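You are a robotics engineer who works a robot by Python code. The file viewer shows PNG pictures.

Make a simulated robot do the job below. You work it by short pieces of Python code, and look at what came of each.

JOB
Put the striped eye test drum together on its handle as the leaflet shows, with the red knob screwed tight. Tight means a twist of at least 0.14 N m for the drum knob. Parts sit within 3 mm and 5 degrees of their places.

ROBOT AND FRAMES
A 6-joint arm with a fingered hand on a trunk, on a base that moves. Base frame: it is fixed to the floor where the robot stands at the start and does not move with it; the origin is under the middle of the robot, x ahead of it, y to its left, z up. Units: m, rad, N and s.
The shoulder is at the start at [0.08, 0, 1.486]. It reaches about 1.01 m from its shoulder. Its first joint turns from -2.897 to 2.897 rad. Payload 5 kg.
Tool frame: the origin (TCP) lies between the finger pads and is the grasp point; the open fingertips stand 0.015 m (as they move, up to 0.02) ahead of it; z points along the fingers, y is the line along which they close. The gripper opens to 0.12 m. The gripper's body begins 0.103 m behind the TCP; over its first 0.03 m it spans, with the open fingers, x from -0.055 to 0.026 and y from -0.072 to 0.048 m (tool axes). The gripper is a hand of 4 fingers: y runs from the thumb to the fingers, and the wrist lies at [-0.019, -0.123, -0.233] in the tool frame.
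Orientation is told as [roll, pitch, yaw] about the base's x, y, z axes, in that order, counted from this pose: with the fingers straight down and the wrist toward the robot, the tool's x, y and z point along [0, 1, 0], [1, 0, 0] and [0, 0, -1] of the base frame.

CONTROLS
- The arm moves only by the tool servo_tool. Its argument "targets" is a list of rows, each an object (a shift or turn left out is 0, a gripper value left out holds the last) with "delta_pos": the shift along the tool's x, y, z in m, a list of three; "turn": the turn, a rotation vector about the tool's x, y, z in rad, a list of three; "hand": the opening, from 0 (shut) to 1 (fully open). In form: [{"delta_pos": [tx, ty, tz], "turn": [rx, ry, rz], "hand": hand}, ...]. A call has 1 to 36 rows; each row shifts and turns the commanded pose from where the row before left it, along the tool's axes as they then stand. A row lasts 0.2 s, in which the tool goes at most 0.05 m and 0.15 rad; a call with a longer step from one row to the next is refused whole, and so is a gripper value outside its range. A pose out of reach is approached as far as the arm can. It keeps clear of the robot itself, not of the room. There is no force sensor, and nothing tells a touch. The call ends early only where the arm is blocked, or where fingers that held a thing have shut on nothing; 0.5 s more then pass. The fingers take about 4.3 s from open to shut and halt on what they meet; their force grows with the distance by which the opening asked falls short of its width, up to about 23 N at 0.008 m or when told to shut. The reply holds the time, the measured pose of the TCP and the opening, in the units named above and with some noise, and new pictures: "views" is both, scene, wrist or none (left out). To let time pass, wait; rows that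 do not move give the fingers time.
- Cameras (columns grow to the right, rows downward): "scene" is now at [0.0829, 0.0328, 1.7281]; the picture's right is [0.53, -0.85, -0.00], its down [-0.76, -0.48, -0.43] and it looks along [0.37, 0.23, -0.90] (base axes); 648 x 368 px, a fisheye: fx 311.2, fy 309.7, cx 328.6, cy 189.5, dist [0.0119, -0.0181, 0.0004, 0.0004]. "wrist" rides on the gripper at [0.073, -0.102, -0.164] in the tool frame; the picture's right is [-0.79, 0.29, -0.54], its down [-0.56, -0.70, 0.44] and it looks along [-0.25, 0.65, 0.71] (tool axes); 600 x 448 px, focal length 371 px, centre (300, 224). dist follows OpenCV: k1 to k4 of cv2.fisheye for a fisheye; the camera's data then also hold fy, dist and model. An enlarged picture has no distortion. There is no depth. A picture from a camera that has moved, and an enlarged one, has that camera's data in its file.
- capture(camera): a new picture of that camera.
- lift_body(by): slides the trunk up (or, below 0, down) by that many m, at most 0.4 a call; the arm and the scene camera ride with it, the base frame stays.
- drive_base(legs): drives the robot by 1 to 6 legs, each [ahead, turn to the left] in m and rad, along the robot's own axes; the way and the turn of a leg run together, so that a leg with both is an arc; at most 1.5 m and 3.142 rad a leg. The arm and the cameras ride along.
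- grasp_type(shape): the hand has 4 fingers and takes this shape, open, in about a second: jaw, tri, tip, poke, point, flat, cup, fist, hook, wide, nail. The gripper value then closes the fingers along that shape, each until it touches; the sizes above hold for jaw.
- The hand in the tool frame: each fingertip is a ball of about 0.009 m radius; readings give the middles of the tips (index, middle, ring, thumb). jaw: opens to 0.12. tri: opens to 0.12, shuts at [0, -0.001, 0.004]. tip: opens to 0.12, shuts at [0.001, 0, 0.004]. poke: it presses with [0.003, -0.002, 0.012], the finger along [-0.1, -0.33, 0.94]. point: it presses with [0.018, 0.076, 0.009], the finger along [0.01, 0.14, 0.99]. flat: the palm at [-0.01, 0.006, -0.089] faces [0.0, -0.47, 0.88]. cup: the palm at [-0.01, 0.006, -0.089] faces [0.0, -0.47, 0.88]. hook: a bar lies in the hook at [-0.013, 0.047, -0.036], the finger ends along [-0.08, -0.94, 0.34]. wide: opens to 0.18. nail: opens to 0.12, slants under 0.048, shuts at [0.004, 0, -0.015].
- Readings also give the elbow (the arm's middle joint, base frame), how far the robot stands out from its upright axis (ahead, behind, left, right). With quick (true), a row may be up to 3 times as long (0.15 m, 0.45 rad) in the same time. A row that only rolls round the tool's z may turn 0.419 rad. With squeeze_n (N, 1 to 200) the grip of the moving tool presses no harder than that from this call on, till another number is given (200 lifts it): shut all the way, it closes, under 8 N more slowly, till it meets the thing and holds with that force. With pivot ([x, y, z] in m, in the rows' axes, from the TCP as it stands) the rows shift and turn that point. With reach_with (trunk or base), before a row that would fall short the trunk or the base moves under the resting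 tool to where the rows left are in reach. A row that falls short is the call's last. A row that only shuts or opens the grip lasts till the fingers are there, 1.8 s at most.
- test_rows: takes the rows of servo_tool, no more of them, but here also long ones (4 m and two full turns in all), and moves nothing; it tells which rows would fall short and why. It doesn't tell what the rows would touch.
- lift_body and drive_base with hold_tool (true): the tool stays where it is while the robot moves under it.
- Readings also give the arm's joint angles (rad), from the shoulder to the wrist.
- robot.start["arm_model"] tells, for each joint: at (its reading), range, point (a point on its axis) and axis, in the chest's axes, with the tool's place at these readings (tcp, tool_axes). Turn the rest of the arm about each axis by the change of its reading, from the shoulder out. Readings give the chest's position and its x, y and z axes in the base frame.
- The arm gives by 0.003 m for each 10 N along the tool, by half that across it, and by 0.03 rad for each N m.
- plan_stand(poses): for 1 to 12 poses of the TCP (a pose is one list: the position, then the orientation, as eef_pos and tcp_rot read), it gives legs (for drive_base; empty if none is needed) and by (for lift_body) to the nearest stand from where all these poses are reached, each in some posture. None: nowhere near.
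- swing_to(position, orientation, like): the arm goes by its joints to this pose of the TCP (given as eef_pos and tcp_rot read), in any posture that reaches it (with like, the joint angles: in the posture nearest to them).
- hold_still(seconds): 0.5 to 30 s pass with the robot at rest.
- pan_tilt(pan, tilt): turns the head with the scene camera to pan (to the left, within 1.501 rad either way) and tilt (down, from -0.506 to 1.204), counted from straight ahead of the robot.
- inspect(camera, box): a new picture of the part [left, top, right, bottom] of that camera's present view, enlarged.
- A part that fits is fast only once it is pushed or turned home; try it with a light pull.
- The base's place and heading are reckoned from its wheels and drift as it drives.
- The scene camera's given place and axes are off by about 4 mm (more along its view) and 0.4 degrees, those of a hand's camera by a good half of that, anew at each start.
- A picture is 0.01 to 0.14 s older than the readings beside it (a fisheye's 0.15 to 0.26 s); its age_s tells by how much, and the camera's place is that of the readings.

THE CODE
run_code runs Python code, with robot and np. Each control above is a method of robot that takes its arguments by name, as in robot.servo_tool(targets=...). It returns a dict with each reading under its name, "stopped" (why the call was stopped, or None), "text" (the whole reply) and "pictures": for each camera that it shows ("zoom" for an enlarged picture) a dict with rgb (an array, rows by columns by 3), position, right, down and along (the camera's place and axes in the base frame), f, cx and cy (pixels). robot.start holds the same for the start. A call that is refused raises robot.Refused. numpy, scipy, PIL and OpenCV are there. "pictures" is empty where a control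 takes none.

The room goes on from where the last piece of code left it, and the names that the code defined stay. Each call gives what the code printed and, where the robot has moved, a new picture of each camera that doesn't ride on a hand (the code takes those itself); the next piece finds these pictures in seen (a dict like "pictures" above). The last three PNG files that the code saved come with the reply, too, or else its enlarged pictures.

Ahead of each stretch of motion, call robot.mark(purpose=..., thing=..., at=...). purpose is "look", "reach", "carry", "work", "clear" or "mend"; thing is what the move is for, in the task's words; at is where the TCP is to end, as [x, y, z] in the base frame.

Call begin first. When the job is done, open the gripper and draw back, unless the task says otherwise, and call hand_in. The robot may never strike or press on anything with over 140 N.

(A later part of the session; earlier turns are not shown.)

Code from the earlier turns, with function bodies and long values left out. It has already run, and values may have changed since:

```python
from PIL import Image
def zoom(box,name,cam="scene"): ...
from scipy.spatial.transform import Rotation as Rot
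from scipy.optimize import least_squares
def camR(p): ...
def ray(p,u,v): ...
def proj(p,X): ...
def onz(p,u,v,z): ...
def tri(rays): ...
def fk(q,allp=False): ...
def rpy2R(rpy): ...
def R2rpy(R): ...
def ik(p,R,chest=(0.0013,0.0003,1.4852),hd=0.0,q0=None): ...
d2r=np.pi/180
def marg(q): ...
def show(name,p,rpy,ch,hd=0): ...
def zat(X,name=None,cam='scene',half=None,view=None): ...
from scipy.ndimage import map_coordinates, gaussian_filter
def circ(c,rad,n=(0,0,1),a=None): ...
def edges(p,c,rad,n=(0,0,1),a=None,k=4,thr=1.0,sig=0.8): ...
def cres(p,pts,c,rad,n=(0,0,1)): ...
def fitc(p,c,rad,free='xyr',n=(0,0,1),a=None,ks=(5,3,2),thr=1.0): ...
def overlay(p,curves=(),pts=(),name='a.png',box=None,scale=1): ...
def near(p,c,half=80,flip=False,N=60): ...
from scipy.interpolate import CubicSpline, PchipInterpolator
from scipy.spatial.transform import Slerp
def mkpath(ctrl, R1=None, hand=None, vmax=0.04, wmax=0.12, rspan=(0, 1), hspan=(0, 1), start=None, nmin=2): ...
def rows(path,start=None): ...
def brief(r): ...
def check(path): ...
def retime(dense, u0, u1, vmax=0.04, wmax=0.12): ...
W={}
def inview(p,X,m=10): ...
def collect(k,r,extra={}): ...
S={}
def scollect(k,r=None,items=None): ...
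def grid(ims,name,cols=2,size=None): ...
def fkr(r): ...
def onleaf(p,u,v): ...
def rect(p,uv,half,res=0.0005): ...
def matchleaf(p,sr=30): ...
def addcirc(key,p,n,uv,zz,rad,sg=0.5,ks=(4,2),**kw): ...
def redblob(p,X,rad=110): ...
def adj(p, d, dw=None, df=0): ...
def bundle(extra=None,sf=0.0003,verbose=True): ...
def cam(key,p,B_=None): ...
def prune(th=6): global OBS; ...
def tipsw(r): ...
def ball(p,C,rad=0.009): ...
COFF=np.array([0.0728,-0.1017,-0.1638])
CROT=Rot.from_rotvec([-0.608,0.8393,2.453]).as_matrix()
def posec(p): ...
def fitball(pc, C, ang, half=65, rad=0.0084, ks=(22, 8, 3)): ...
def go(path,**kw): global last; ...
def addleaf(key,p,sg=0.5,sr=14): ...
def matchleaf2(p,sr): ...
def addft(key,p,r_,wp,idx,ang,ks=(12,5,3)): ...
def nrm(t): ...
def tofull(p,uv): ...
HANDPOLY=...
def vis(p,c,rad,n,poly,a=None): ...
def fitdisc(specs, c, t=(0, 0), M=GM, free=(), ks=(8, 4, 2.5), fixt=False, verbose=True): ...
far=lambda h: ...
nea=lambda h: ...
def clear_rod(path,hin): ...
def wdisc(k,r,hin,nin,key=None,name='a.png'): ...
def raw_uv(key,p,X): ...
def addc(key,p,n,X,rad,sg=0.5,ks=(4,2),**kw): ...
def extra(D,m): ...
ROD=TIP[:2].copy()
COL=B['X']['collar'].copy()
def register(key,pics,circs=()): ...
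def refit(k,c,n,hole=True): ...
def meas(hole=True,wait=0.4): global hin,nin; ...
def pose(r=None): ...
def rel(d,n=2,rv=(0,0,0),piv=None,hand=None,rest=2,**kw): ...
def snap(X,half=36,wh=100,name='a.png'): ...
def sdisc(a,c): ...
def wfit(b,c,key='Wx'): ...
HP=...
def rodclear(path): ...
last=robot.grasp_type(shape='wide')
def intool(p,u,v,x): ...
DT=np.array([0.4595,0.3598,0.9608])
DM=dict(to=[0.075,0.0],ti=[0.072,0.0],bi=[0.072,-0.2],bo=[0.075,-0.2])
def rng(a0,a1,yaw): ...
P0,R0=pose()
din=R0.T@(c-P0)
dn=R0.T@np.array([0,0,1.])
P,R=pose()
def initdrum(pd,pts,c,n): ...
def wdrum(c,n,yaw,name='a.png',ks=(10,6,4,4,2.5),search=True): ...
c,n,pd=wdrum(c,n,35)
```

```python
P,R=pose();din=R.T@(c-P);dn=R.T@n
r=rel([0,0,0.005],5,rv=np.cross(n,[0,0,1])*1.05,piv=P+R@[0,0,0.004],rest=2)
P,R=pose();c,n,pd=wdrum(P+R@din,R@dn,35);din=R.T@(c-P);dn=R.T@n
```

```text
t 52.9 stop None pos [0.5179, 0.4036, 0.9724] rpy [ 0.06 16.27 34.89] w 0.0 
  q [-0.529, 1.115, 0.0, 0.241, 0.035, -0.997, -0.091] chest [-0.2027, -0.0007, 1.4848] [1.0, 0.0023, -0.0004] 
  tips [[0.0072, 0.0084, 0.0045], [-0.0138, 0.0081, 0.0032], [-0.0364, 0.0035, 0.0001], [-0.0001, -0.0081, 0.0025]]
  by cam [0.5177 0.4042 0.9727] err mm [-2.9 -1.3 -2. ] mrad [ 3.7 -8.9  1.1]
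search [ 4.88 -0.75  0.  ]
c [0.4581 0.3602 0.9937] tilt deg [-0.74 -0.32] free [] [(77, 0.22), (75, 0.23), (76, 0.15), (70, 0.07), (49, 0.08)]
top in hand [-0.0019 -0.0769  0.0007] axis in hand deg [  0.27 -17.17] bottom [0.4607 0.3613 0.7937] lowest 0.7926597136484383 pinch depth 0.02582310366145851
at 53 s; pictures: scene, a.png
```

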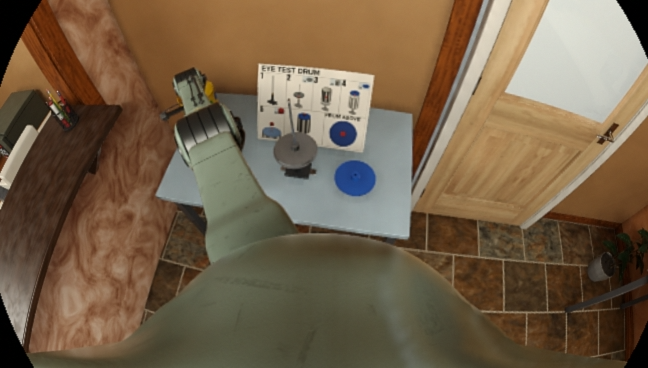

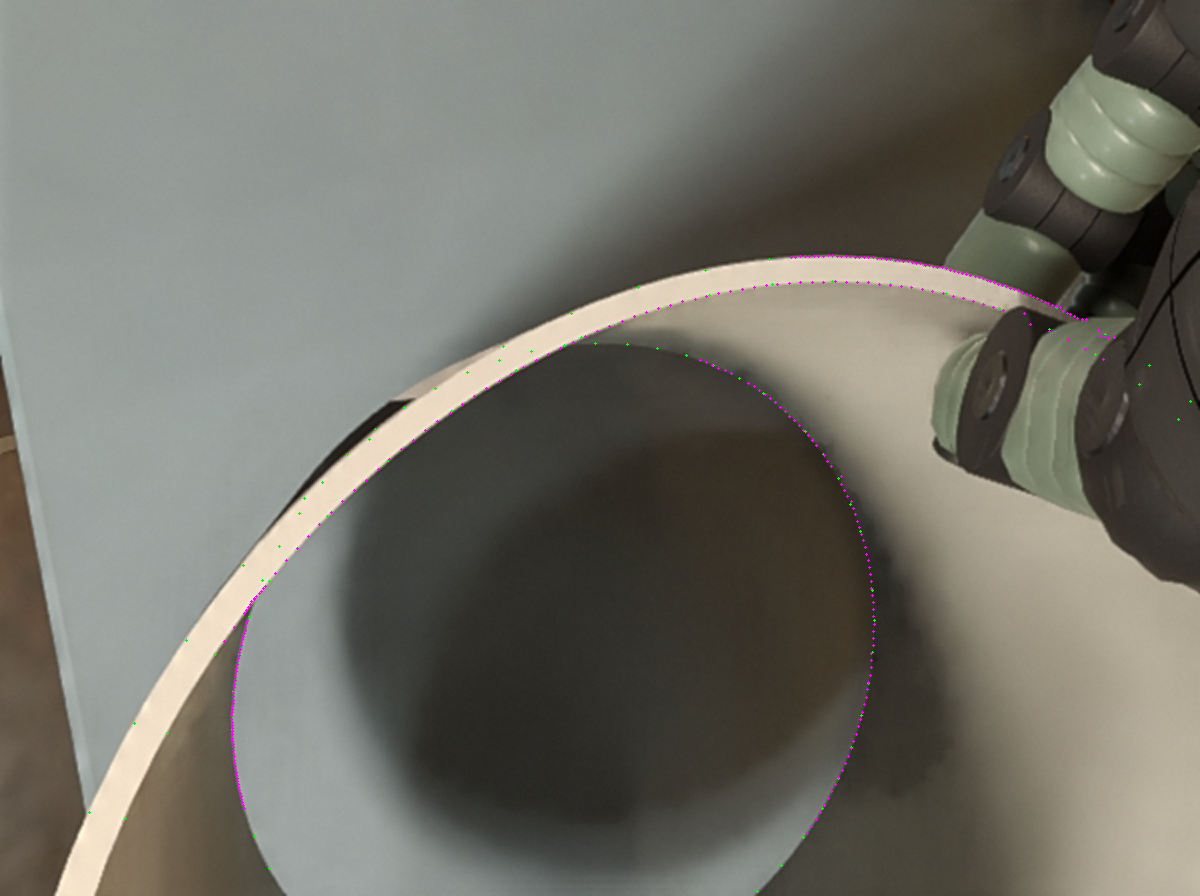

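```python
def Rdrum(yaw):
    R=rpy2R(np.array([0,17,yaw])*d2r);n=R@dn;return Rot.from_rotvec(np.cross(n,[0,0,1])).as_matrix()@R
for cz in(1.4848,1.555):
  for yaw in(-10,10,30):
    for zt in(1.345,1.0903):
        Q=Rdrum(yaw);Pp=np.array([*ROD,zt])-Q@din;q,e=ik(Pp,Q,(-0.2027,-0.0007,cz));print(cz,yaw,zt,Pp,round(e,4),round(marg(q),2),np.round(q,2),np.round(fk(q,True)[2][2]+[-0.2027,0,cz],2))
```

```text
1.4848 -10 1.345 [0.5916 0.096  1.323 ] 0.0 0.02 [-0.13  1.21  0.    1.12 -0.11 -1.99  0.24] [0.27 0.05 1.38]
1.4848 -10 1.0903 [0.5916 0.096  1.0683] 0.0 0.43 [-0.13  0.87  0.    1.05 -0.1  -1.58  0.29] [0.21 0.04 1.25]
1.4848 10 1.345 [0.5909 0.1216 1.323 ] 0.0 0.05 [-0.14  1.23  0.    1.07  0.02 -1.95 -0.03] [0.27 0.05 1.38]
1.4848 10 1.0903 [0.5909 0.1216 1.0683] 0.0 0.47 [-0.14  0.89  0.    1.    0.02 -1.54 -0.03] [0.21 0.05 1.26]
1.4848 30 1.345 [0.5815 0.1455 1.323 ] 0.0 0.05 [-0.15  1.24  0.    1.04  0.14 -1.96 -0.3 ] [0.27 0.06 1.39]
1.4848 30 1.0903 [0.5815 0.1455 1.0683] 0.0 0.46 [-0.15  0.91  0.    0.96  0.13 -1.55 -0.35] [0.22 0.05 1.26]
1.555 -10 1.345 [0.5916 0.096  1.323 ] 0.0 0.1 [-0.13  1.09  0.    1.16 -0.1  -1.91  0.25] [0.25 0.05 1.4 ]
1.555 -10 1.0903 [0.5916 0.096  1.0683] 0.0 0.6 [-0.13  0.83  0.    0.91 -0.1  -1.4   0.3 ] [0.2  0.04 1.31]
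1.555 10 1.345 [0.5909 0.1216 1.323 ] 0.0 0.13 [-0.14  1.11  0.    1.11  0.02 -1.87 -0.03] [0.25 0.05 1.41]
1.555 10 1.0903 [0.5909 0.1216 1.0683] 0.0 0.64 [-0.14  0.86  0.    0.85  0.02 -1.36 -0.04] [0.21 0.05 1.32]
1.555 30 1.345 [0.5815 0.1455 1.323 ] 0.0 0.13 [-0.15  1.12  0.    1.08  0.13 -1.88 -0.31] [0.26 0.06 1.41]
1.555 30 1.0903 [0.5815 0.1455 1.0683] 0.0 0.64 [-0.15  0.88  0.    0.81  0.13 -1.37 -0.38] [0.21 0.05 1.33]
at 53 s; pictures: none, as the robot has not moved
```

```python
P,R=pose();c=P+R@din
Q1=Rdrum(14)
way=np.array([c,c+[0,-0.004,0.10],[0.464,0.34,1.21],[0.48,0.285,1.315],[0.498,0.215,1.352],[0.511,0.15,1.348],[0.5175,0.114,1.31],[*ROD,1.25],[*ROD,1.18],[*ROD,1.122]])
s_=np.r_[0,np.cumsum(np.linalg.norm(np.diff(way,axis=0),axis=1))];sp_=PchipInterpolator(s_,way)
sl=Slerp([0,1],Rot.from_matrix([R,Q1]));dense=[]
for a_ in np.linspace(0,s_[-1],150):
    u=np.clip((a_/s_[-1]-0.05)/0.65,0,1);Q=sl(u*u*(3-2*u)).as_matrix();dense.append((sp_(a_)-Q@din,Q,None))
pth=retime(dense,0,1,vmax=0.026);check(pth)
cl=[]
for p_,Q,_ in pth:
    cc=p_+Q@din;nn=Q@dn;X=circ(cc-0.2*nn,0.0735,nn);cl.append(np.hypot(np.linalg.norm(X[:,:2]-ROD,axis=1),np.maximum(X[:,2]-1.128,0)).min())
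print(np.round(cl,3))
print(robot.test_rows(targets=rows(pth))['text'])
```

```text
rows 31 maxerr 0.0000 minmarg 0.06 maxdq 0.15 q end [-0.14  0.92  0.    1.03  0.04 -1.61 -0.09]
[0.187 0.187 0.186 0.185 0.183 0.181 0.178 0.174 0.169 0.163 0.155 0.144 0.131 0.116 0.098 0.079 0.06  0.04  0.025 0.027 0.044 0.059 0.068 0.072 0.073 0.073
 0.073 0.073 0.073 0.073 0.073]
every row is in reach
fingertips at the last pose, as now bent (base frame): [[0.594, 0.136, 1.094], [0.599, 0.115, 1.094], [0.602, 0.093, 1.099], [0.581, 0.125, 1.1]]
at 53 s; pictures: scene
```

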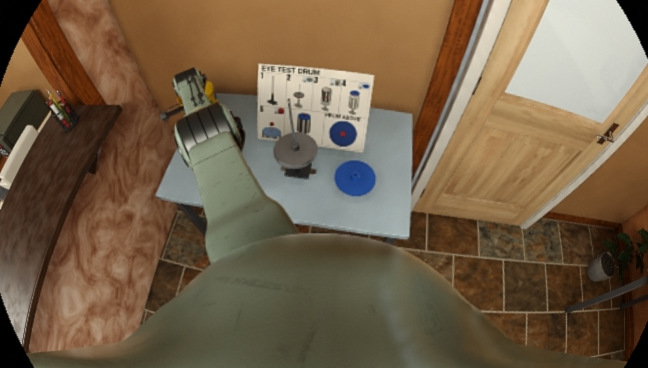

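```python
r=go(pth+[pth[-1]])
P,R=pose();c,n,pd=wdrum(P+R@din,R@dn,14);din=R.T@(c-P);dn=R.T@n
sv=robot.capture(camera='scene')['pictures']['scene'];a=zat([*ROD,1.0],'b.png',view=sv,half=70)
Image.fromarray(robot.capture(camera='wrist')['pictures']['wrist']['rgb']).save('c.png')
```

```text
t 59.8 stop None pos [0.5897, 0.1266, 1.1006] rpy [ 0.   17.42 14.15] w 0.0 
  q [-0.14, 0.922, 0.0, 1.028, 0.037, -1.609, -0.098] chest [-0.2027, -0.001, 1.4848] [1.0, 0.0023, -0.0004] 
  tips [[0.0061, 0.008, 0.0036], [-0.0138, 0.0081, 0.0032], [-0.0364, 0.0035, 0.0001], [-0.0001, -0.0081, 0.0025]]
  by cam [0.5897 0.1269 1.1014] err mm [0.  0.2 1.4] mrad [-4.1  2.7  4. ]
search [ 5.98 -0.5   0.25]
c [0.5182 0.1077 1.1233] tilt deg [-0.14  0.1 ] free [] [(75, 0.23), (74, 0.16), (80, 0.18), (69, 0.2), (48, 0.18)]
top in hand [-0.001  -0.0772  0.0012] axis in hand deg [  0.21 -17.49] bottom [0.5188 0.1074 0.9233] lowest 0.9230657864864851 pinch depth 0.02586346098887787
at 60 s; pictures: scene, a.png, b.png, c.png
```

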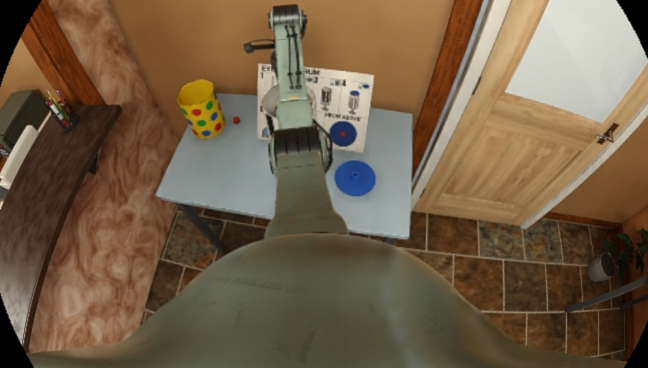

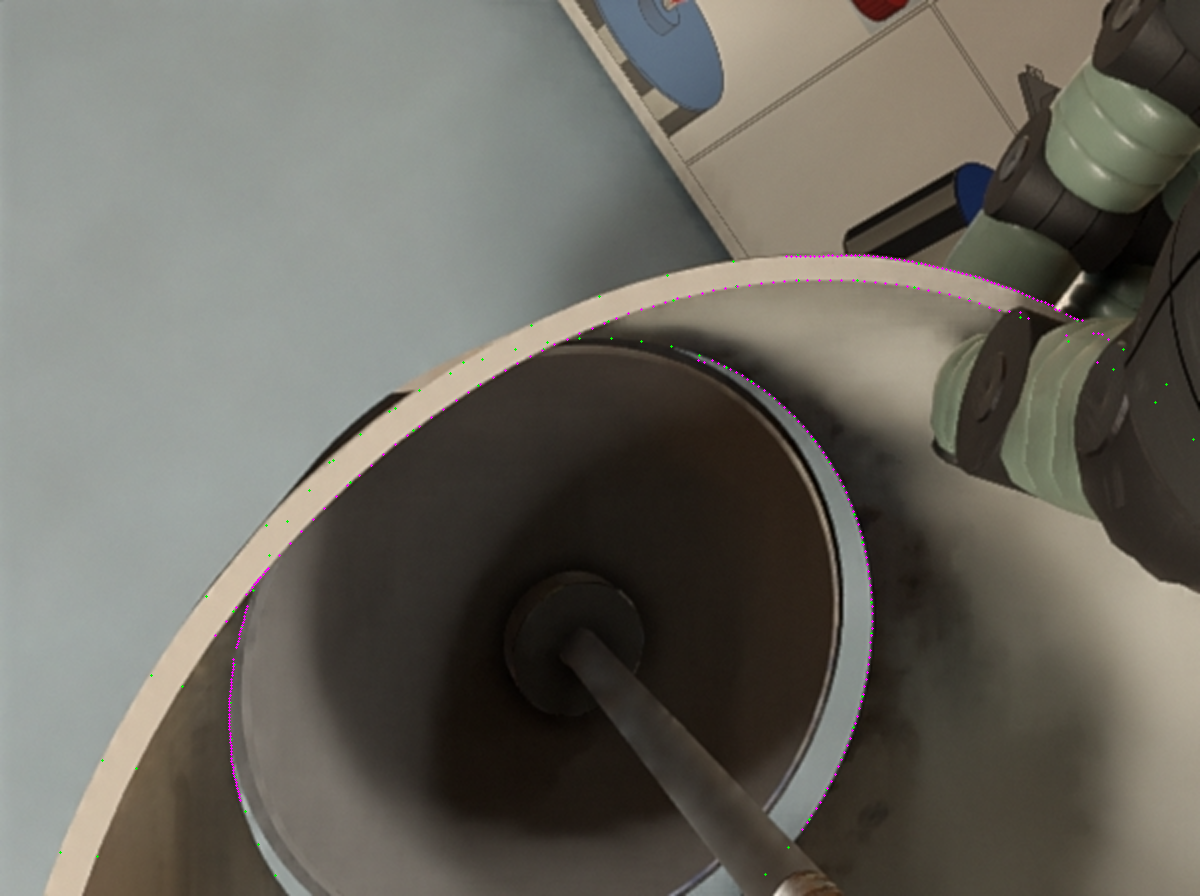

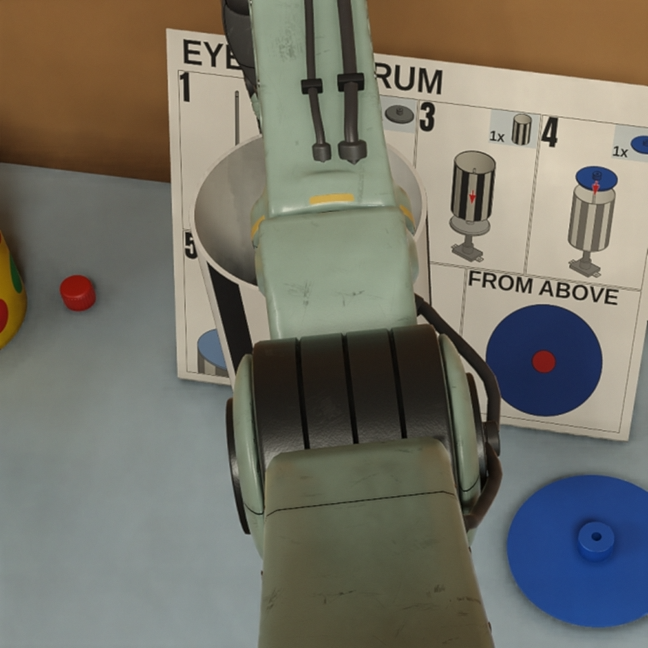

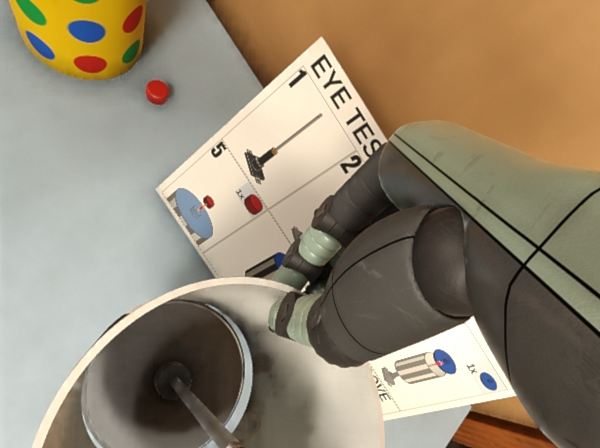

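```python
cb,rb,pts,e=fitc(pd,np.array([*ROD,0.8982]),0.0695,'xy',a=(14+np.r_[np.linspace(-100,0,60),np.linspace(100,140,30)])*d2r,ks=(2.5,2));print(cb,e)
cf,rf,pts2,e=fitc(pd,np.array([*ROD,0.8900]),0.075,'xy',a=(14+np.r_[np.linspace(-100,0,60),np.linspace(145,170,20)])*d2r,ks=(3,2));print(cf,e)
overlay(pd,[circ(cb,0.0695),circ(cf,0.075)],box=[100,150,460,448],scale=3)
print('drum bottom - disc',(c-0.2*n-cf)*1e3)
```

```text
[0.5184 0.1071 0.8982] 0.16557394061807543
[0.5182 0.1068 0.89  ] 0.07003606172904443
drum bottom - disc [ 0.5645  0.5489 33.2953]
at 60 s; pictures: a.png
```

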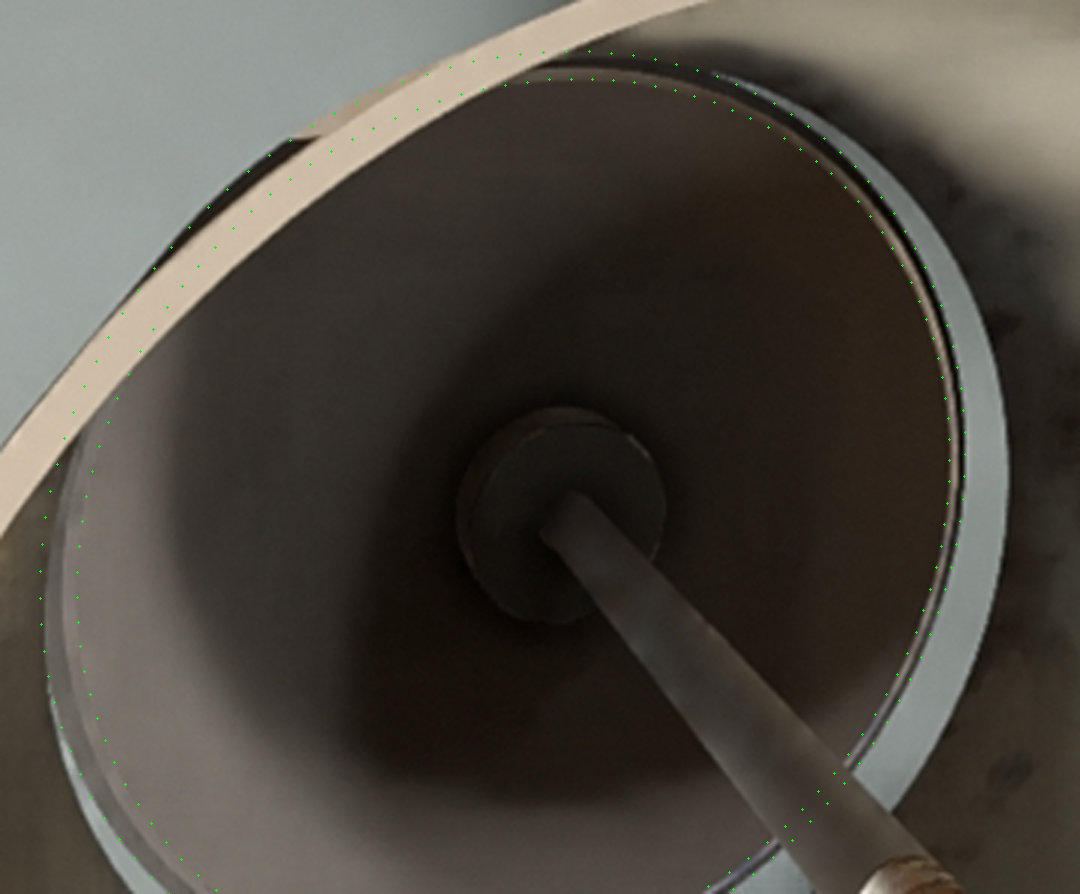

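```python
P,R=pose()
r=go([(P+[-0.0004,-0.0004,-z_],R,None) for z_ in(0.005,0.013,0.021,0.027,0.031,0.0335,0.0345,0.0345)])
P,R=pose();c,n,pd=wdrum(P+R@din,R@dn,14,search=False,ks=(4,3,2.5))
sv=robot.capture(camera='scene')['pictures']['scene'];a=zat([*ROD,1.05],None,view=sv,half=45)
overlay(cam('S13',a),[circ([*ROD,1.0903],0.075)],name='b.png',scale=1.5);
```

```text
t 61.5 stop None pos [0.5891, 0.1272, 1.067] rpy [ 0.06 17.36 14.27] w 0.0 
  q [-0.14, 0.897, 0.0, 0.977, 0.038, -1.534, -0.101] chest [-0.2031, -0.001, 1.4849] [1.0, 0.0023, -0.0001] 
  tips [[0.0061, 0.008, 0.0036], [-0.0149, 0.0087, 0.0043], [-0.0364, 0.0035, 0.0001], [-0.0001, -0.0081, 0.0025]]
  by cam [0.5895 0.1271 1.0678] err mm [0.2 0.7 0.9] mrad [0.7 0.8 0.5]
c [0.5179 0.1078 1.0926] tilt deg [0.02 0.37] free [] [(76, 0.33), (74, 0.39), (74, 0.18), (69, 0.51), (6, 0.5)]
top in hand [-0.001  -0.0782 -0.0015] axis in hand deg [  0.48 -17.29] bottom [0.5178 0.1065 0.8926] lowest 0.8921482203411751 pinch depth 0.028534640528241204
at 62 s; pictures: scene, a.png, b.png
```

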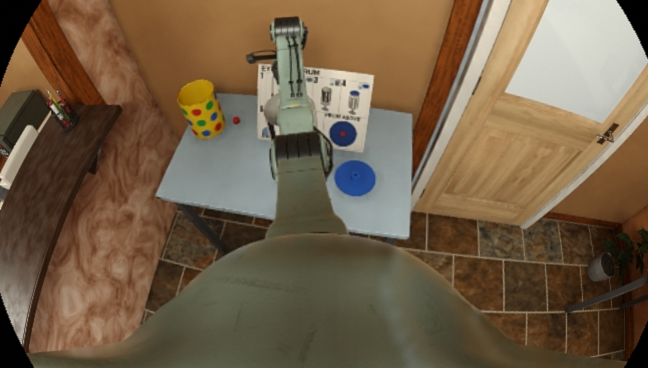

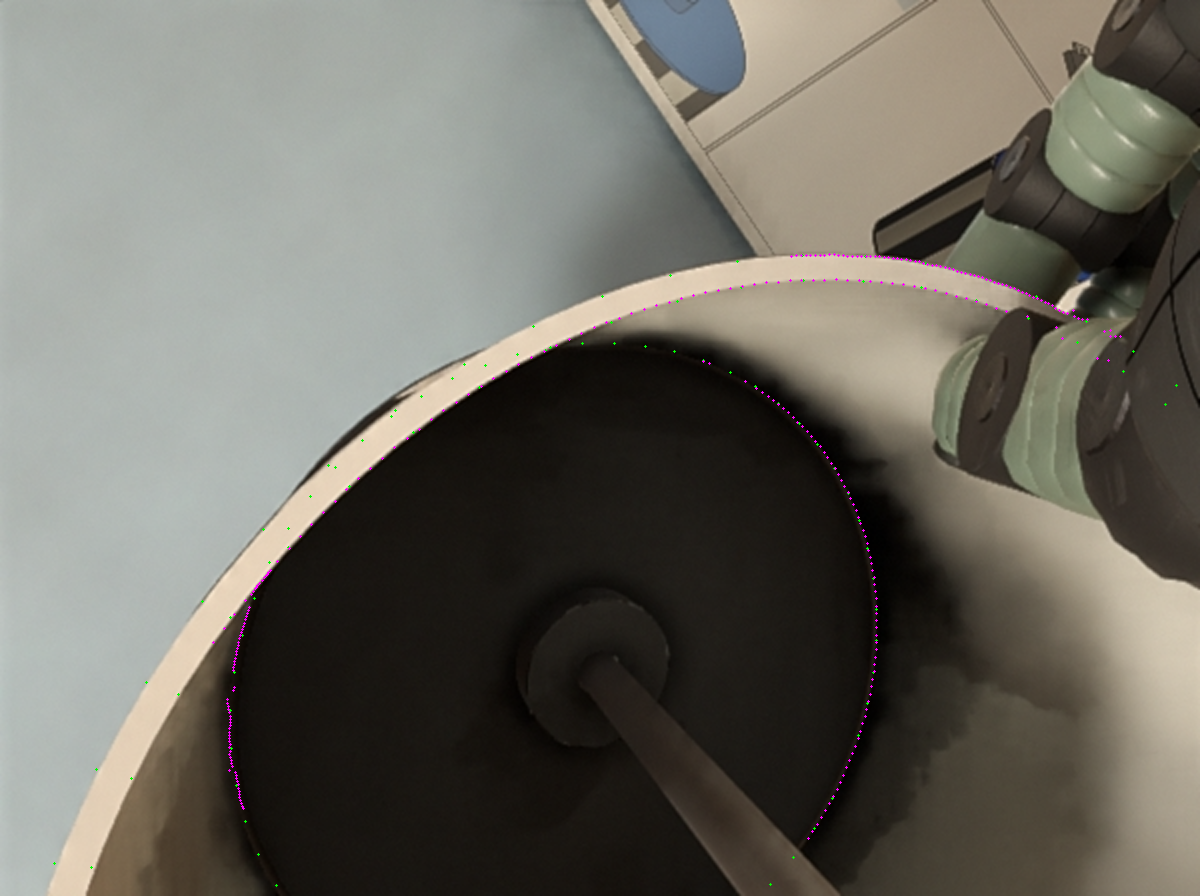

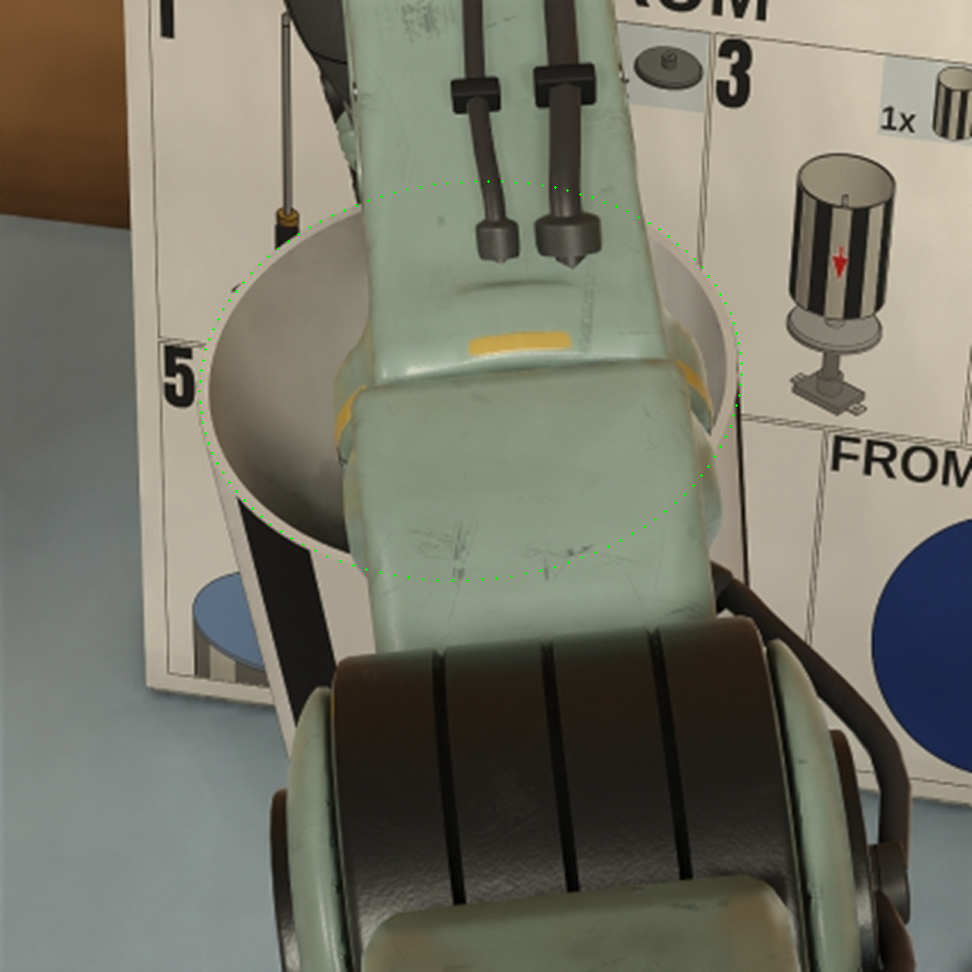

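```python
b=zat([0.48,-0.1,0.78],view=sv);register('S14',[b,zat([0.70,-0.04,0.9],view=sv,half=42)])
sb=cam('S14',b);S[14]=dict(blue=b)
T=0.7608
c,rr_,_,e=fitc(sb,np.array([0.482,-0.099,T+0.028]),0.0043,ks=(12,6,3,2));print(c,rr_,e)
BM=dict(hole=[0.0043,0.0],hub=[0.0149,0.0],top=[0.075,-0.016],bot=[0.075,-0.020])
c,t,m,E=fitdisc([(sb,'hole',None,None,1),(sb,'top',far(85),None,1),(sb,'bot',nea(85),None,1)],c,M=BM,free=[('top',1),('bot',1)],fixt=True)
BH=onz(sb,*proj(sb,c)[0],T+0.028);print(BH)
overlay(sb,[circ(c+[0,0,m[k][1]],m[k][0]) for k in m],scale=1.5)
ch=last['chest position']
for yaw in(-10,10): show('blue pick',BH,[0,0,yaw],ch)
for yaw in(30,45,55,65): show('blue top',[*ROD,1.175],[0,0,yaw],ch);show('blue seat',[*ROD,1.11],[0,0,yaw],ch)
```

```text
S14 8 dv [ 0.06 -0.04 -0.05 -0.07 -0.06 -0.2 ] res 0.27
[ 0.4828 -0.1002  0.7888] 0.004305119413709701 0.0686570815043503
c [ 0.484  -0.1004  0.7869] tilt deg [ 0. -0.] free [-17.16 -22.05] [(180, 0.06), (120, 0.12), (120, 0.15)]
[ 0.4828 -0.1002  0.7888]
blue pick    rpy[0, 0, -10] err 0.000 marg 1.08 q [ 0.2   0.31  0.    1.12  0.02 -0.78 -0.03] elbow [ 0.03 -0.03  1.11] wrist [ 0.36 -0.1   1.02]
blue pick    rpy[0, 0, 10] err 0.000 marg 1.01 q [ 0.28  0.36  0.    1.04  0.36 -0.84 -0.62] elbow [ 0.05 -0.05  1.12] wrist [ 0.37 -0.14  1.02]
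blue top     rpy[0, 0, 30] err 0.000 marg 0.23 q [-0.05  0.67  0.    1.71  0.28 -1.78 -0.33] elbow [0.16 0.01 1.19] wrist [0.42 0.03 1.41]
blue seat    rpy[0, 0, 30] err 0.000 marg 0.37 q [-0.05  0.58  0.    1.66  0.28 -1.64 -0.37] elbow [0.13 0.01 1.16] wrist [0.42 0.03 1.34]
blue top     rpy[0, 0, 45] err 0.000 marg 0.20 q [-0.01  0.71  0.    1.62  0.45 -1.81 -0.55] elbow [0.17 0.   1.2 ] wrist [0.45 0.01 1.41]
blue seat    rpy[0, 0, 45] err 0.000 marg 0.32 q [-0.01  0.62  0.    1.56  0.44 -1.68 -0.61] elbow [0.15 0.   1.18] wrist [0.45 0.01 1.34]
blue top     rpy[0, 0, 55] err 0.000 marg 0.17 q [ 0.01  0.75  0.    1.54  0.54 -1.84 -0.7 ] elbow [ 0.18 -0.    1.21] wrist [ 0.46 -0.    1.41]
blue seat    rpy[0, 0, 55] err 0.000 marg 0.28 q [ 0.01  0.67  0.    1.49  0.53 -1.72 -0.77] elbow [ 0.16 -0.    1.19] wrist [ 0.46 -0.    1.34]
blue top     rpy[0, 0, 65] err 0.000 marg 0.13 q [ 0.02  0.79  0.    1.45  0.62 -1.88 -0.85] elbow [ 0.19 -0.01  1.23] wrist [ 0.48 -0.01  1.41]
blue seat    rpy[0, 0, 65] err 0.000 marg 0.24 q [ 0.02  0.71  0.    1.39  0.6  -1.77 -0.93] elbow [ 0.17 -0.01  1.2 ] wrist [ 0.48 -0.01  1.34]
at 62 s; pictures: a.png
```

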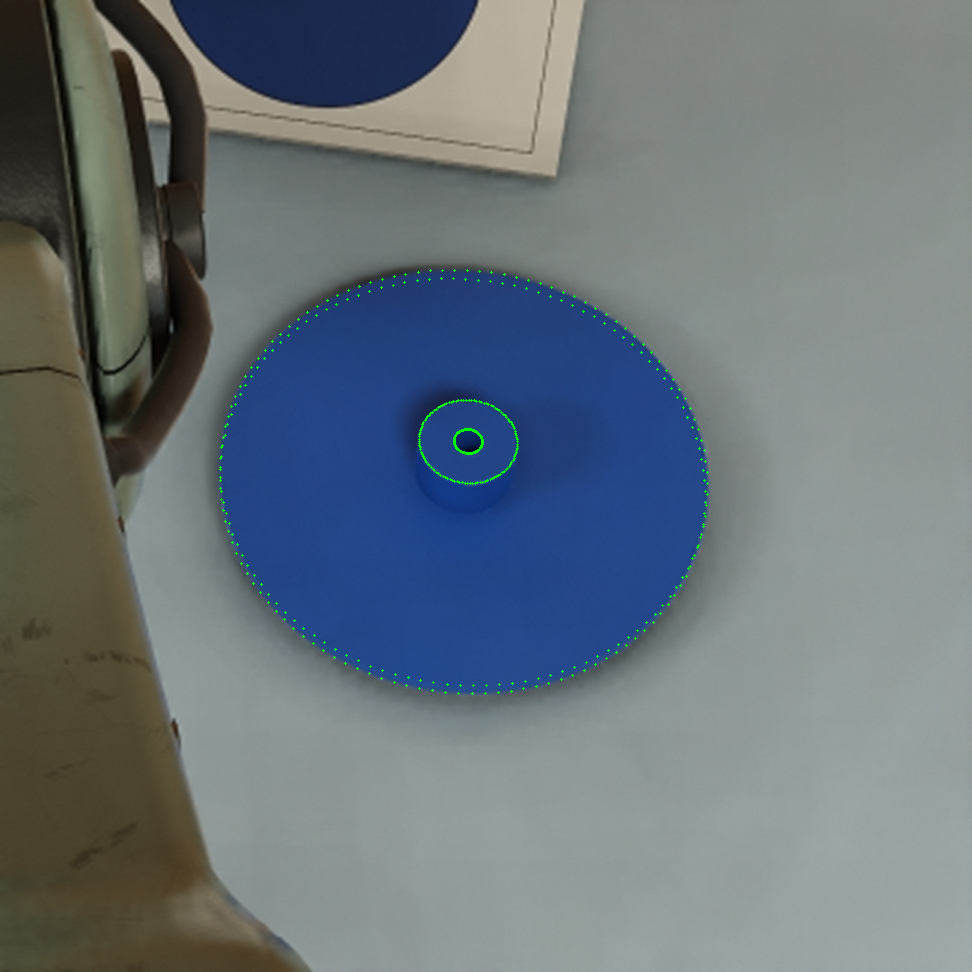

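```python
def spath(way,R1=None,rspan=(0,1),hand=None,hspan=(0,1),off=np.zeros(3),h0=None):
    P,R=pose();R1=R if R1 is None else R1;way=np.vstack([P+R@off,way])
    s_=np.r_[0,np.cumsum(np.linalg.norm(np.diff(way,axis=0),axis=1))];s_/=s_[-1];sp_=PchipInterpolator(s_,way);sl=Slerp([0,1],Rot.from_matrix([R,R1]));out=[]
    if h0 is None: h0=np.clip(last['gripper_width']/(0.18 if last['shape']=='wide' else 0.12),0,1)
    for a_ in np.linspace(0,1,150):
        u=np.clip((a_-rspan[0])/(rspan[1]-rspan[0]),0,1);Q=sl(u*u*(3-2*u)).as_matrix()
        out.append((sp_(a_)-Q@off,Q,None if hand is None else h0+(hand-h0)*np.clip((a_-hspan[0])/(hspan[1]-hspan[0]),0,1)))
    return out
def drumclear(path):
    out=[]
    for p_,Q,_ in path:
        X=p_+HP@Q.T;out.append(np.hypot(np.maximum(np.linalg.norm(X[:,:2]-ROD,axis=1)-0.075,0),np.maximum(X[:,2]-1.095,0)).min())
    return np.round(out,3)
BH=onz(sb,*proj(sb,c)[0],T+0.030)
Rb=rpy2R(np.array([0,0,10])*d2r);P,R=pose()
Pb=BH-[0,0,0.006]-Rb@np.array([-0.002,-0.001,0.0047])
dense=spath([P+[0,0,0.055],[0.582,0.105,1.172],[0.55,0.02,1.185],[0.51,-0.07,1.13],[0.487,-0.099,1.01],Pb+[0,0,0.045]],Rb,rspan=(0.1,0.7),hand=0.052/0.18,h0=0.04/0.18)
pth=[(P,R,0.04/0.18)]+retime(dense,0,1,vmax=0.036);pth.append(pth[-1]);check(pth);print(rodclear(pth),drumclear(pth))
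robot.mark(purpose="clear", thing="striped drum", at=[0.582,0.105,1.172])
r=go(pth[:1])
robot.mark(purpose="reach", thing="blue disc", at=Pb.tolist())
if r['gripper_width']>0.025:
    r=go(pth[1:],views='wrist')
    sv=robot.capture(camera='scene')['pictures']['scene'];a=zat([*ROD,1.0],None,view=sv,half=45);S[15]=dict(drum=a)
    register('S15',[a,zat([0.745,0.18,0.9],view=sv,half=42)]);overlay(cam('S15',a),[circ([*ROD,1.0903],0.075)[::3],circ([*ROD,0.8863],0.075)[::3]],name='b.png',scale=1.5)
    f=r['pictures']['wrist'];overlay(cam('Wx',f),[circ(BH,0.015),circ(BH-[0,0,0.018],0.075)],scale=2)
```

```text
rows 22 maxerr 0.0000 minmarg 0.13 maxdq 0.12 q end [ 0.28  0.33  0.    1.23  0.32 -0.98 -0.55]
[0.011 0.011 0.011 0.017 0.04  0.051 0.07  0.094 0.112 0.132 0.152 0.16  0.16  0.163 0.165 0.165 0.165 0.165 0.164 0.164 0.164 0.164] [0.    0.    0.004 0.03  0.053 0.063 0.066 0.072 0.073 0.077 0.085 0.094 0.103 0.097 0.094 0.094 0.094 0.094 0.093 0.093 0.093 0.093]
t 63.2 stop None pos [0.5893, 0.1271, 1.0662] rpy [ 0.57 17.3  14.38] w 0.0409 
  q [-0.136, 0.892, 0.0, 0.983, 0.047, -1.534, -0.101] chest [-0.2031, -0.0011, 1.4848] [1.0, 0.0024, -0.0001] 
  tips [[0.0074, 0.029, 0.0037], [-0.014, 0.0287, 0.0039], [-0.0354, 0.0297, 0.0], [-0.0011, -0.0295, 0.0032]]
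  by cam [0.5887 0.1265 1.0666] err mm [-0.8 -0.6 -1.2] mrad [ 8.7  0.2 -1.2]
t 67.7 stop None pos [0.4828, -0.0979, 0.8353] rpy [-0.29 -0.06  9.85] w 0.0519 
  q [0.276, 0.326, 0.0, 1.229, 0.314, -0.979, -0.546] chest [-0.2024, -0.0001, 1.4858] [1.0, 0.0023, 0.0] 
  tips [[0.0077, 0.035, 0.0051], [-0.0135, 0.036, 0.0044], [-0.0354, 0.036, 0.0001], [0.0005, -0.0352, 0.0031]]
  by cam [ 0.4833 -0.097   0.8367] err mm [1.1 0.8 2.2] mrad [-4.6 -1.8 -2.5]
S15 10 dv [-0.11 -0.02  0.12 -0.28 -0.11  0.01] res 0.86
at 68 s; pictures: scene, b.png, a.png
```

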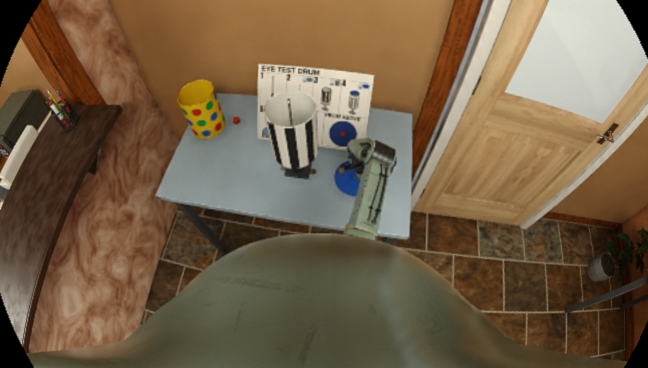

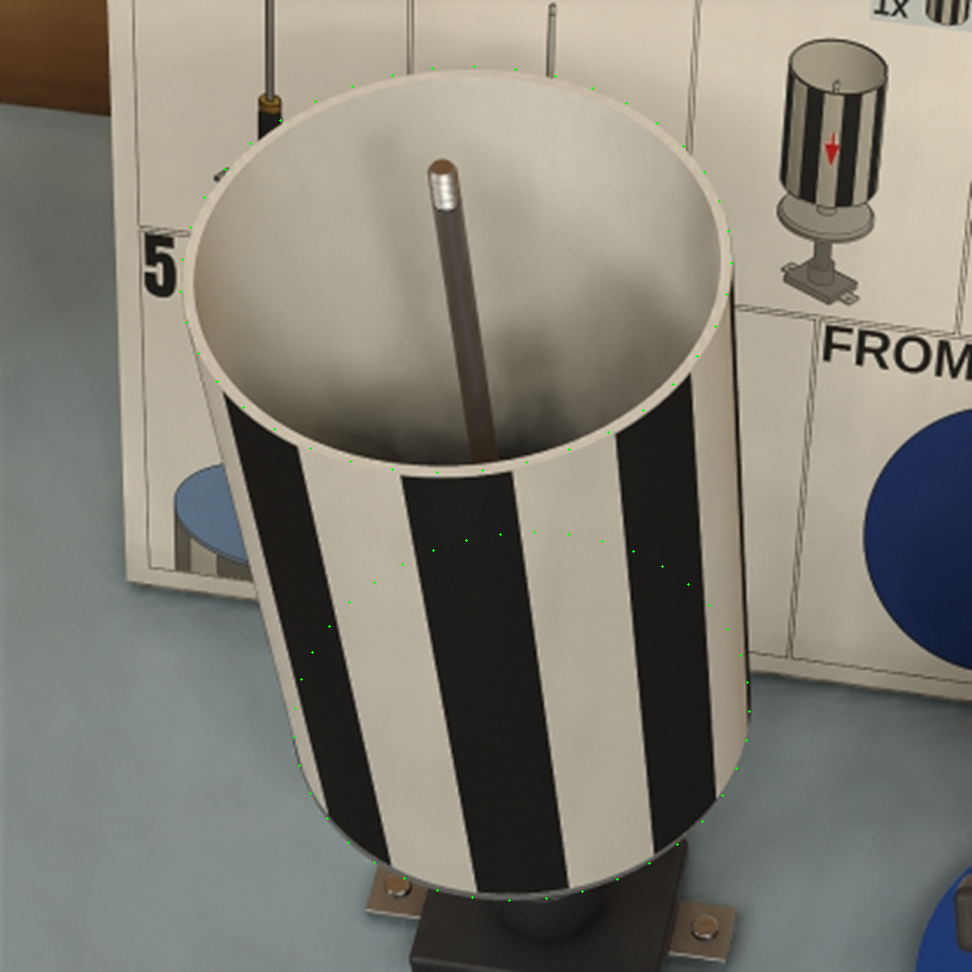

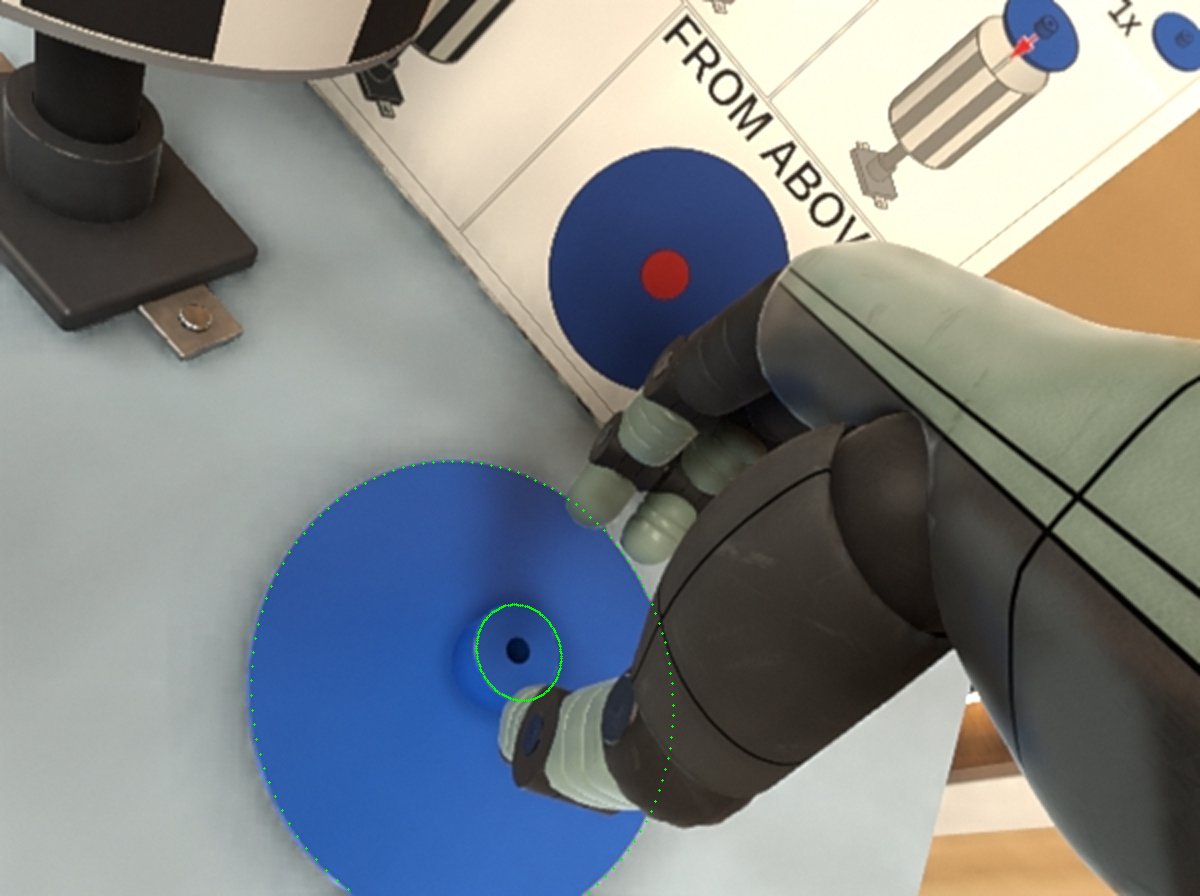

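```python
sa=cam('S15',a)
ct,_,_,e=fitc(sa,np.array([ROD[0]-0.002,ROD[1],1.0903]),0.072,'xy',ks=(3,2));print('rim inner',ct,e)
ct2,_,_,e=fitc(sa,ct,0.075,'xy',ks=(2,1.5));print('rim outer',ct2,e)
print('disc bottom',fitc(sa,np.array([*ROD,0.8863]),0.075,'xy',a=near(sa,COL,80),ks=(3,2))[0])
def fkcam(q):
    P,R=pose();Rc=R@CROT;return {**q,**dict(position=P+R@COFF,right=Rc[:,0],down=Rc[:,1],along=Rc[:,2])}
W[15]=dict(r=r,full=f,hub=zat(BH,None,'wrist',50,f),disc=zat(BH-[0,0,.02],None,'wrist',130,f),l1=robot.inspect(camera='wrist',box=[260,0,460,170])['pictures']['zoom'],l2=robot.inspect(camera='wrist',box=[420,0,600,130])['pictures']['zoom'],seam=robot.inspect(camera='wrist',box=[0,0,230,120])['pictures']['zoom'])
Image.fromarray(W[15]['seam']['rgb']).save('b.png')
register('W15',[fkcam(W[15]['l1']),fkcam(W[15]['l2'])])
for key in('W15','Wx'):
    ph=cam(key,fkcam(W[15]['hub']));pd=cam(key,fkcam(W[15]['disc']))
    c0=fitc(ph,BH,0.0043,'xy',ks=(15,6,3))[0]
    c,t,m,E=fitdisc([(ph,'hole',None,None,2),(ph,'hub',far(80),None,2),(pd,'top',far(95),HANDPOLY,1),(pd,'bot',nea(40),HANDPOLY,1)],c0,M=dict(BM,top=[0.075,-0.018],bot=[0.075,-0.022]),free=[('top',1),('bot',1),('hub',0)],fixt=True)
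    print(tri([ray(ph,*proj(ph,c)[0]),ray(sb,*proj(sb,BH)[0])]),BH)
overlay(pd,[circ(c+[0,0,m[k][1]],m[k][0])[::2] for k in m],E[2:],scale=2);
```

```text
rim inner [0.5179 0.1064 1.0903] 0.41216242912167955
rim outer [0.5174 0.1064 1.0903] 0.35844040297025787
disc bottom [0.5188 0.1076 0.8863]
W15 0 dv [0. 0. 0. 0. 0. 0.] res None
c [ 0.4824 -0.0995  0.7926] tilt deg [-0. -0.] free [-17.61 -17.56  14.78] [(180, 0.11), (112, 0.4), (63, 0.13), (97, 0.07)]
(array([ 0.4848, -0.1007,  0.7868]), [0.0006885860006043496, 0.0006885860006042298]) [ 0.4815 -0.1     0.7908]
c [ 0.4824 -0.0995  0.7926] tilt deg [-0. -0.] free [-17.61 -17.56  14.78] [(180, 0.11), (112, 0.4), (63, 0.13), (97, 0.07)]
(array([ 0.4848, -0.1007,  0.7868]), [0.0006885860006043496, 0.0006885860006042298]) [ 0.4815 -0.1     0.7908]
at 68 s; pictures: b.png, a.png
```

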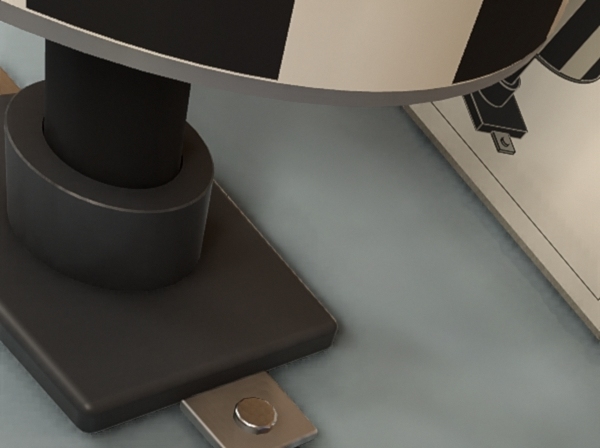

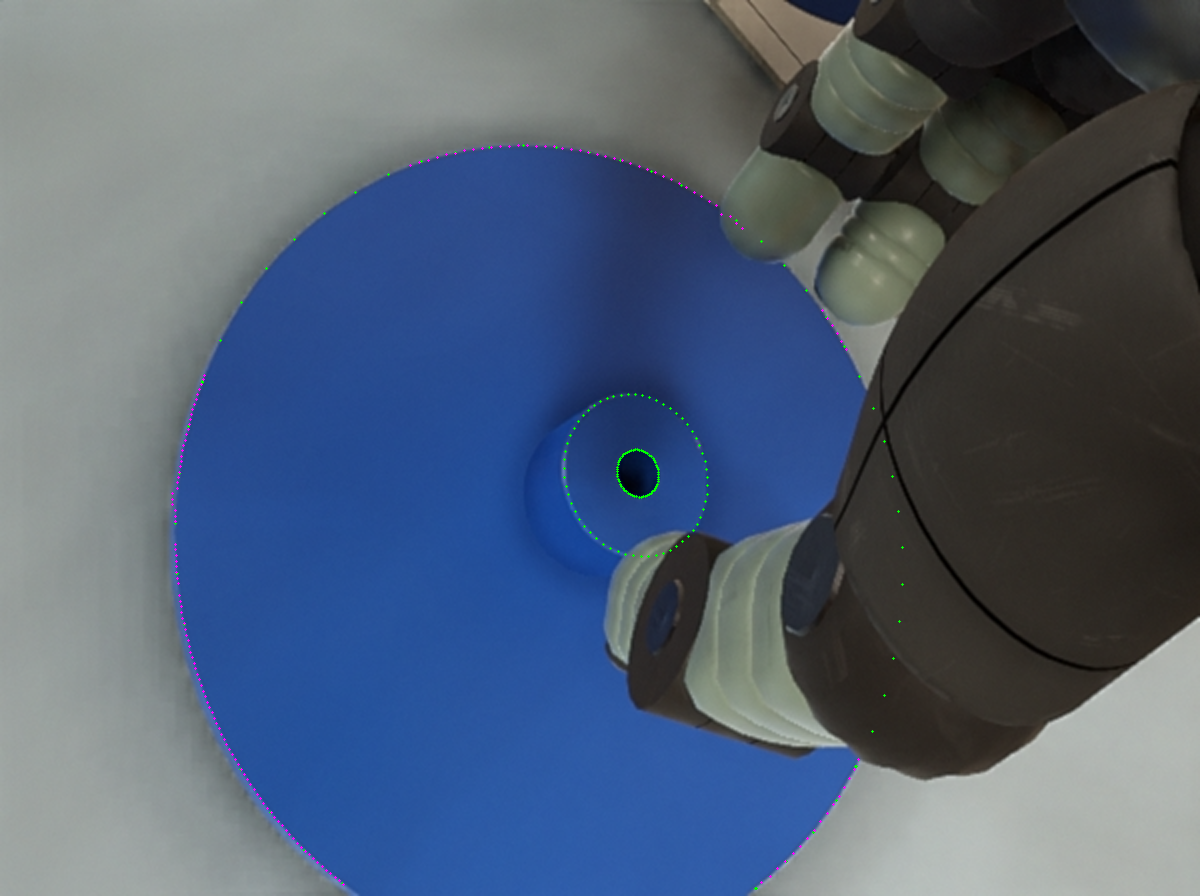

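```python
BH=np.array([0.4824,-0.0997,0.792])
Pb=BH-[0,0,0.0062]-Rb@np.array([-0.0022,-0.0005,0.0045])
pth=mkpath([Pb],Rb,vmax=0.018)+[(Pb,Rb,0.0)]
r=go(pth,views='wrist',squeeze_n=15)
f=r['pictures']['wrist'];W[16]=dict(r=r,full=f,hub=zat(BH,'b.png','wrist',50,f),disc=zat(BH-[0,0,.02],None,'wrist',150,f))
overlay(cam('Wx',fkcam(W[16]['disc'])),[circ(BH,0.015)[::3],circ(BH-[0,0,0.018],0.075)],name='a.png',scale=2);
```

```text
t 70.9 stop None pos [0.4822, -0.0976, 0.7866] rpy [-0.29 -0.06  9.85] w 0.0227 
  q [0.278, 0.353, 0.0, 1.049, 0.354, -0.834, -0.611] chest [-0.2023, -0.0001, 1.4858] [1.0, 0.0023, -0.0001] 
  tips [[0.0084, 0.0191, 0.0042], [-0.0133, 0.0174, 0.0055], [-0.0354, 0.0134, 0.0002], [0.0, -0.0223, 0.0031]]
  by cam [ 0.4826 -0.098   0.7901] err mm [ 0.1 -0.5 -0.2] mrad [-4.9 -2.3 -3.6]
at 71 s; pictures: scene, b.png, a.png
```

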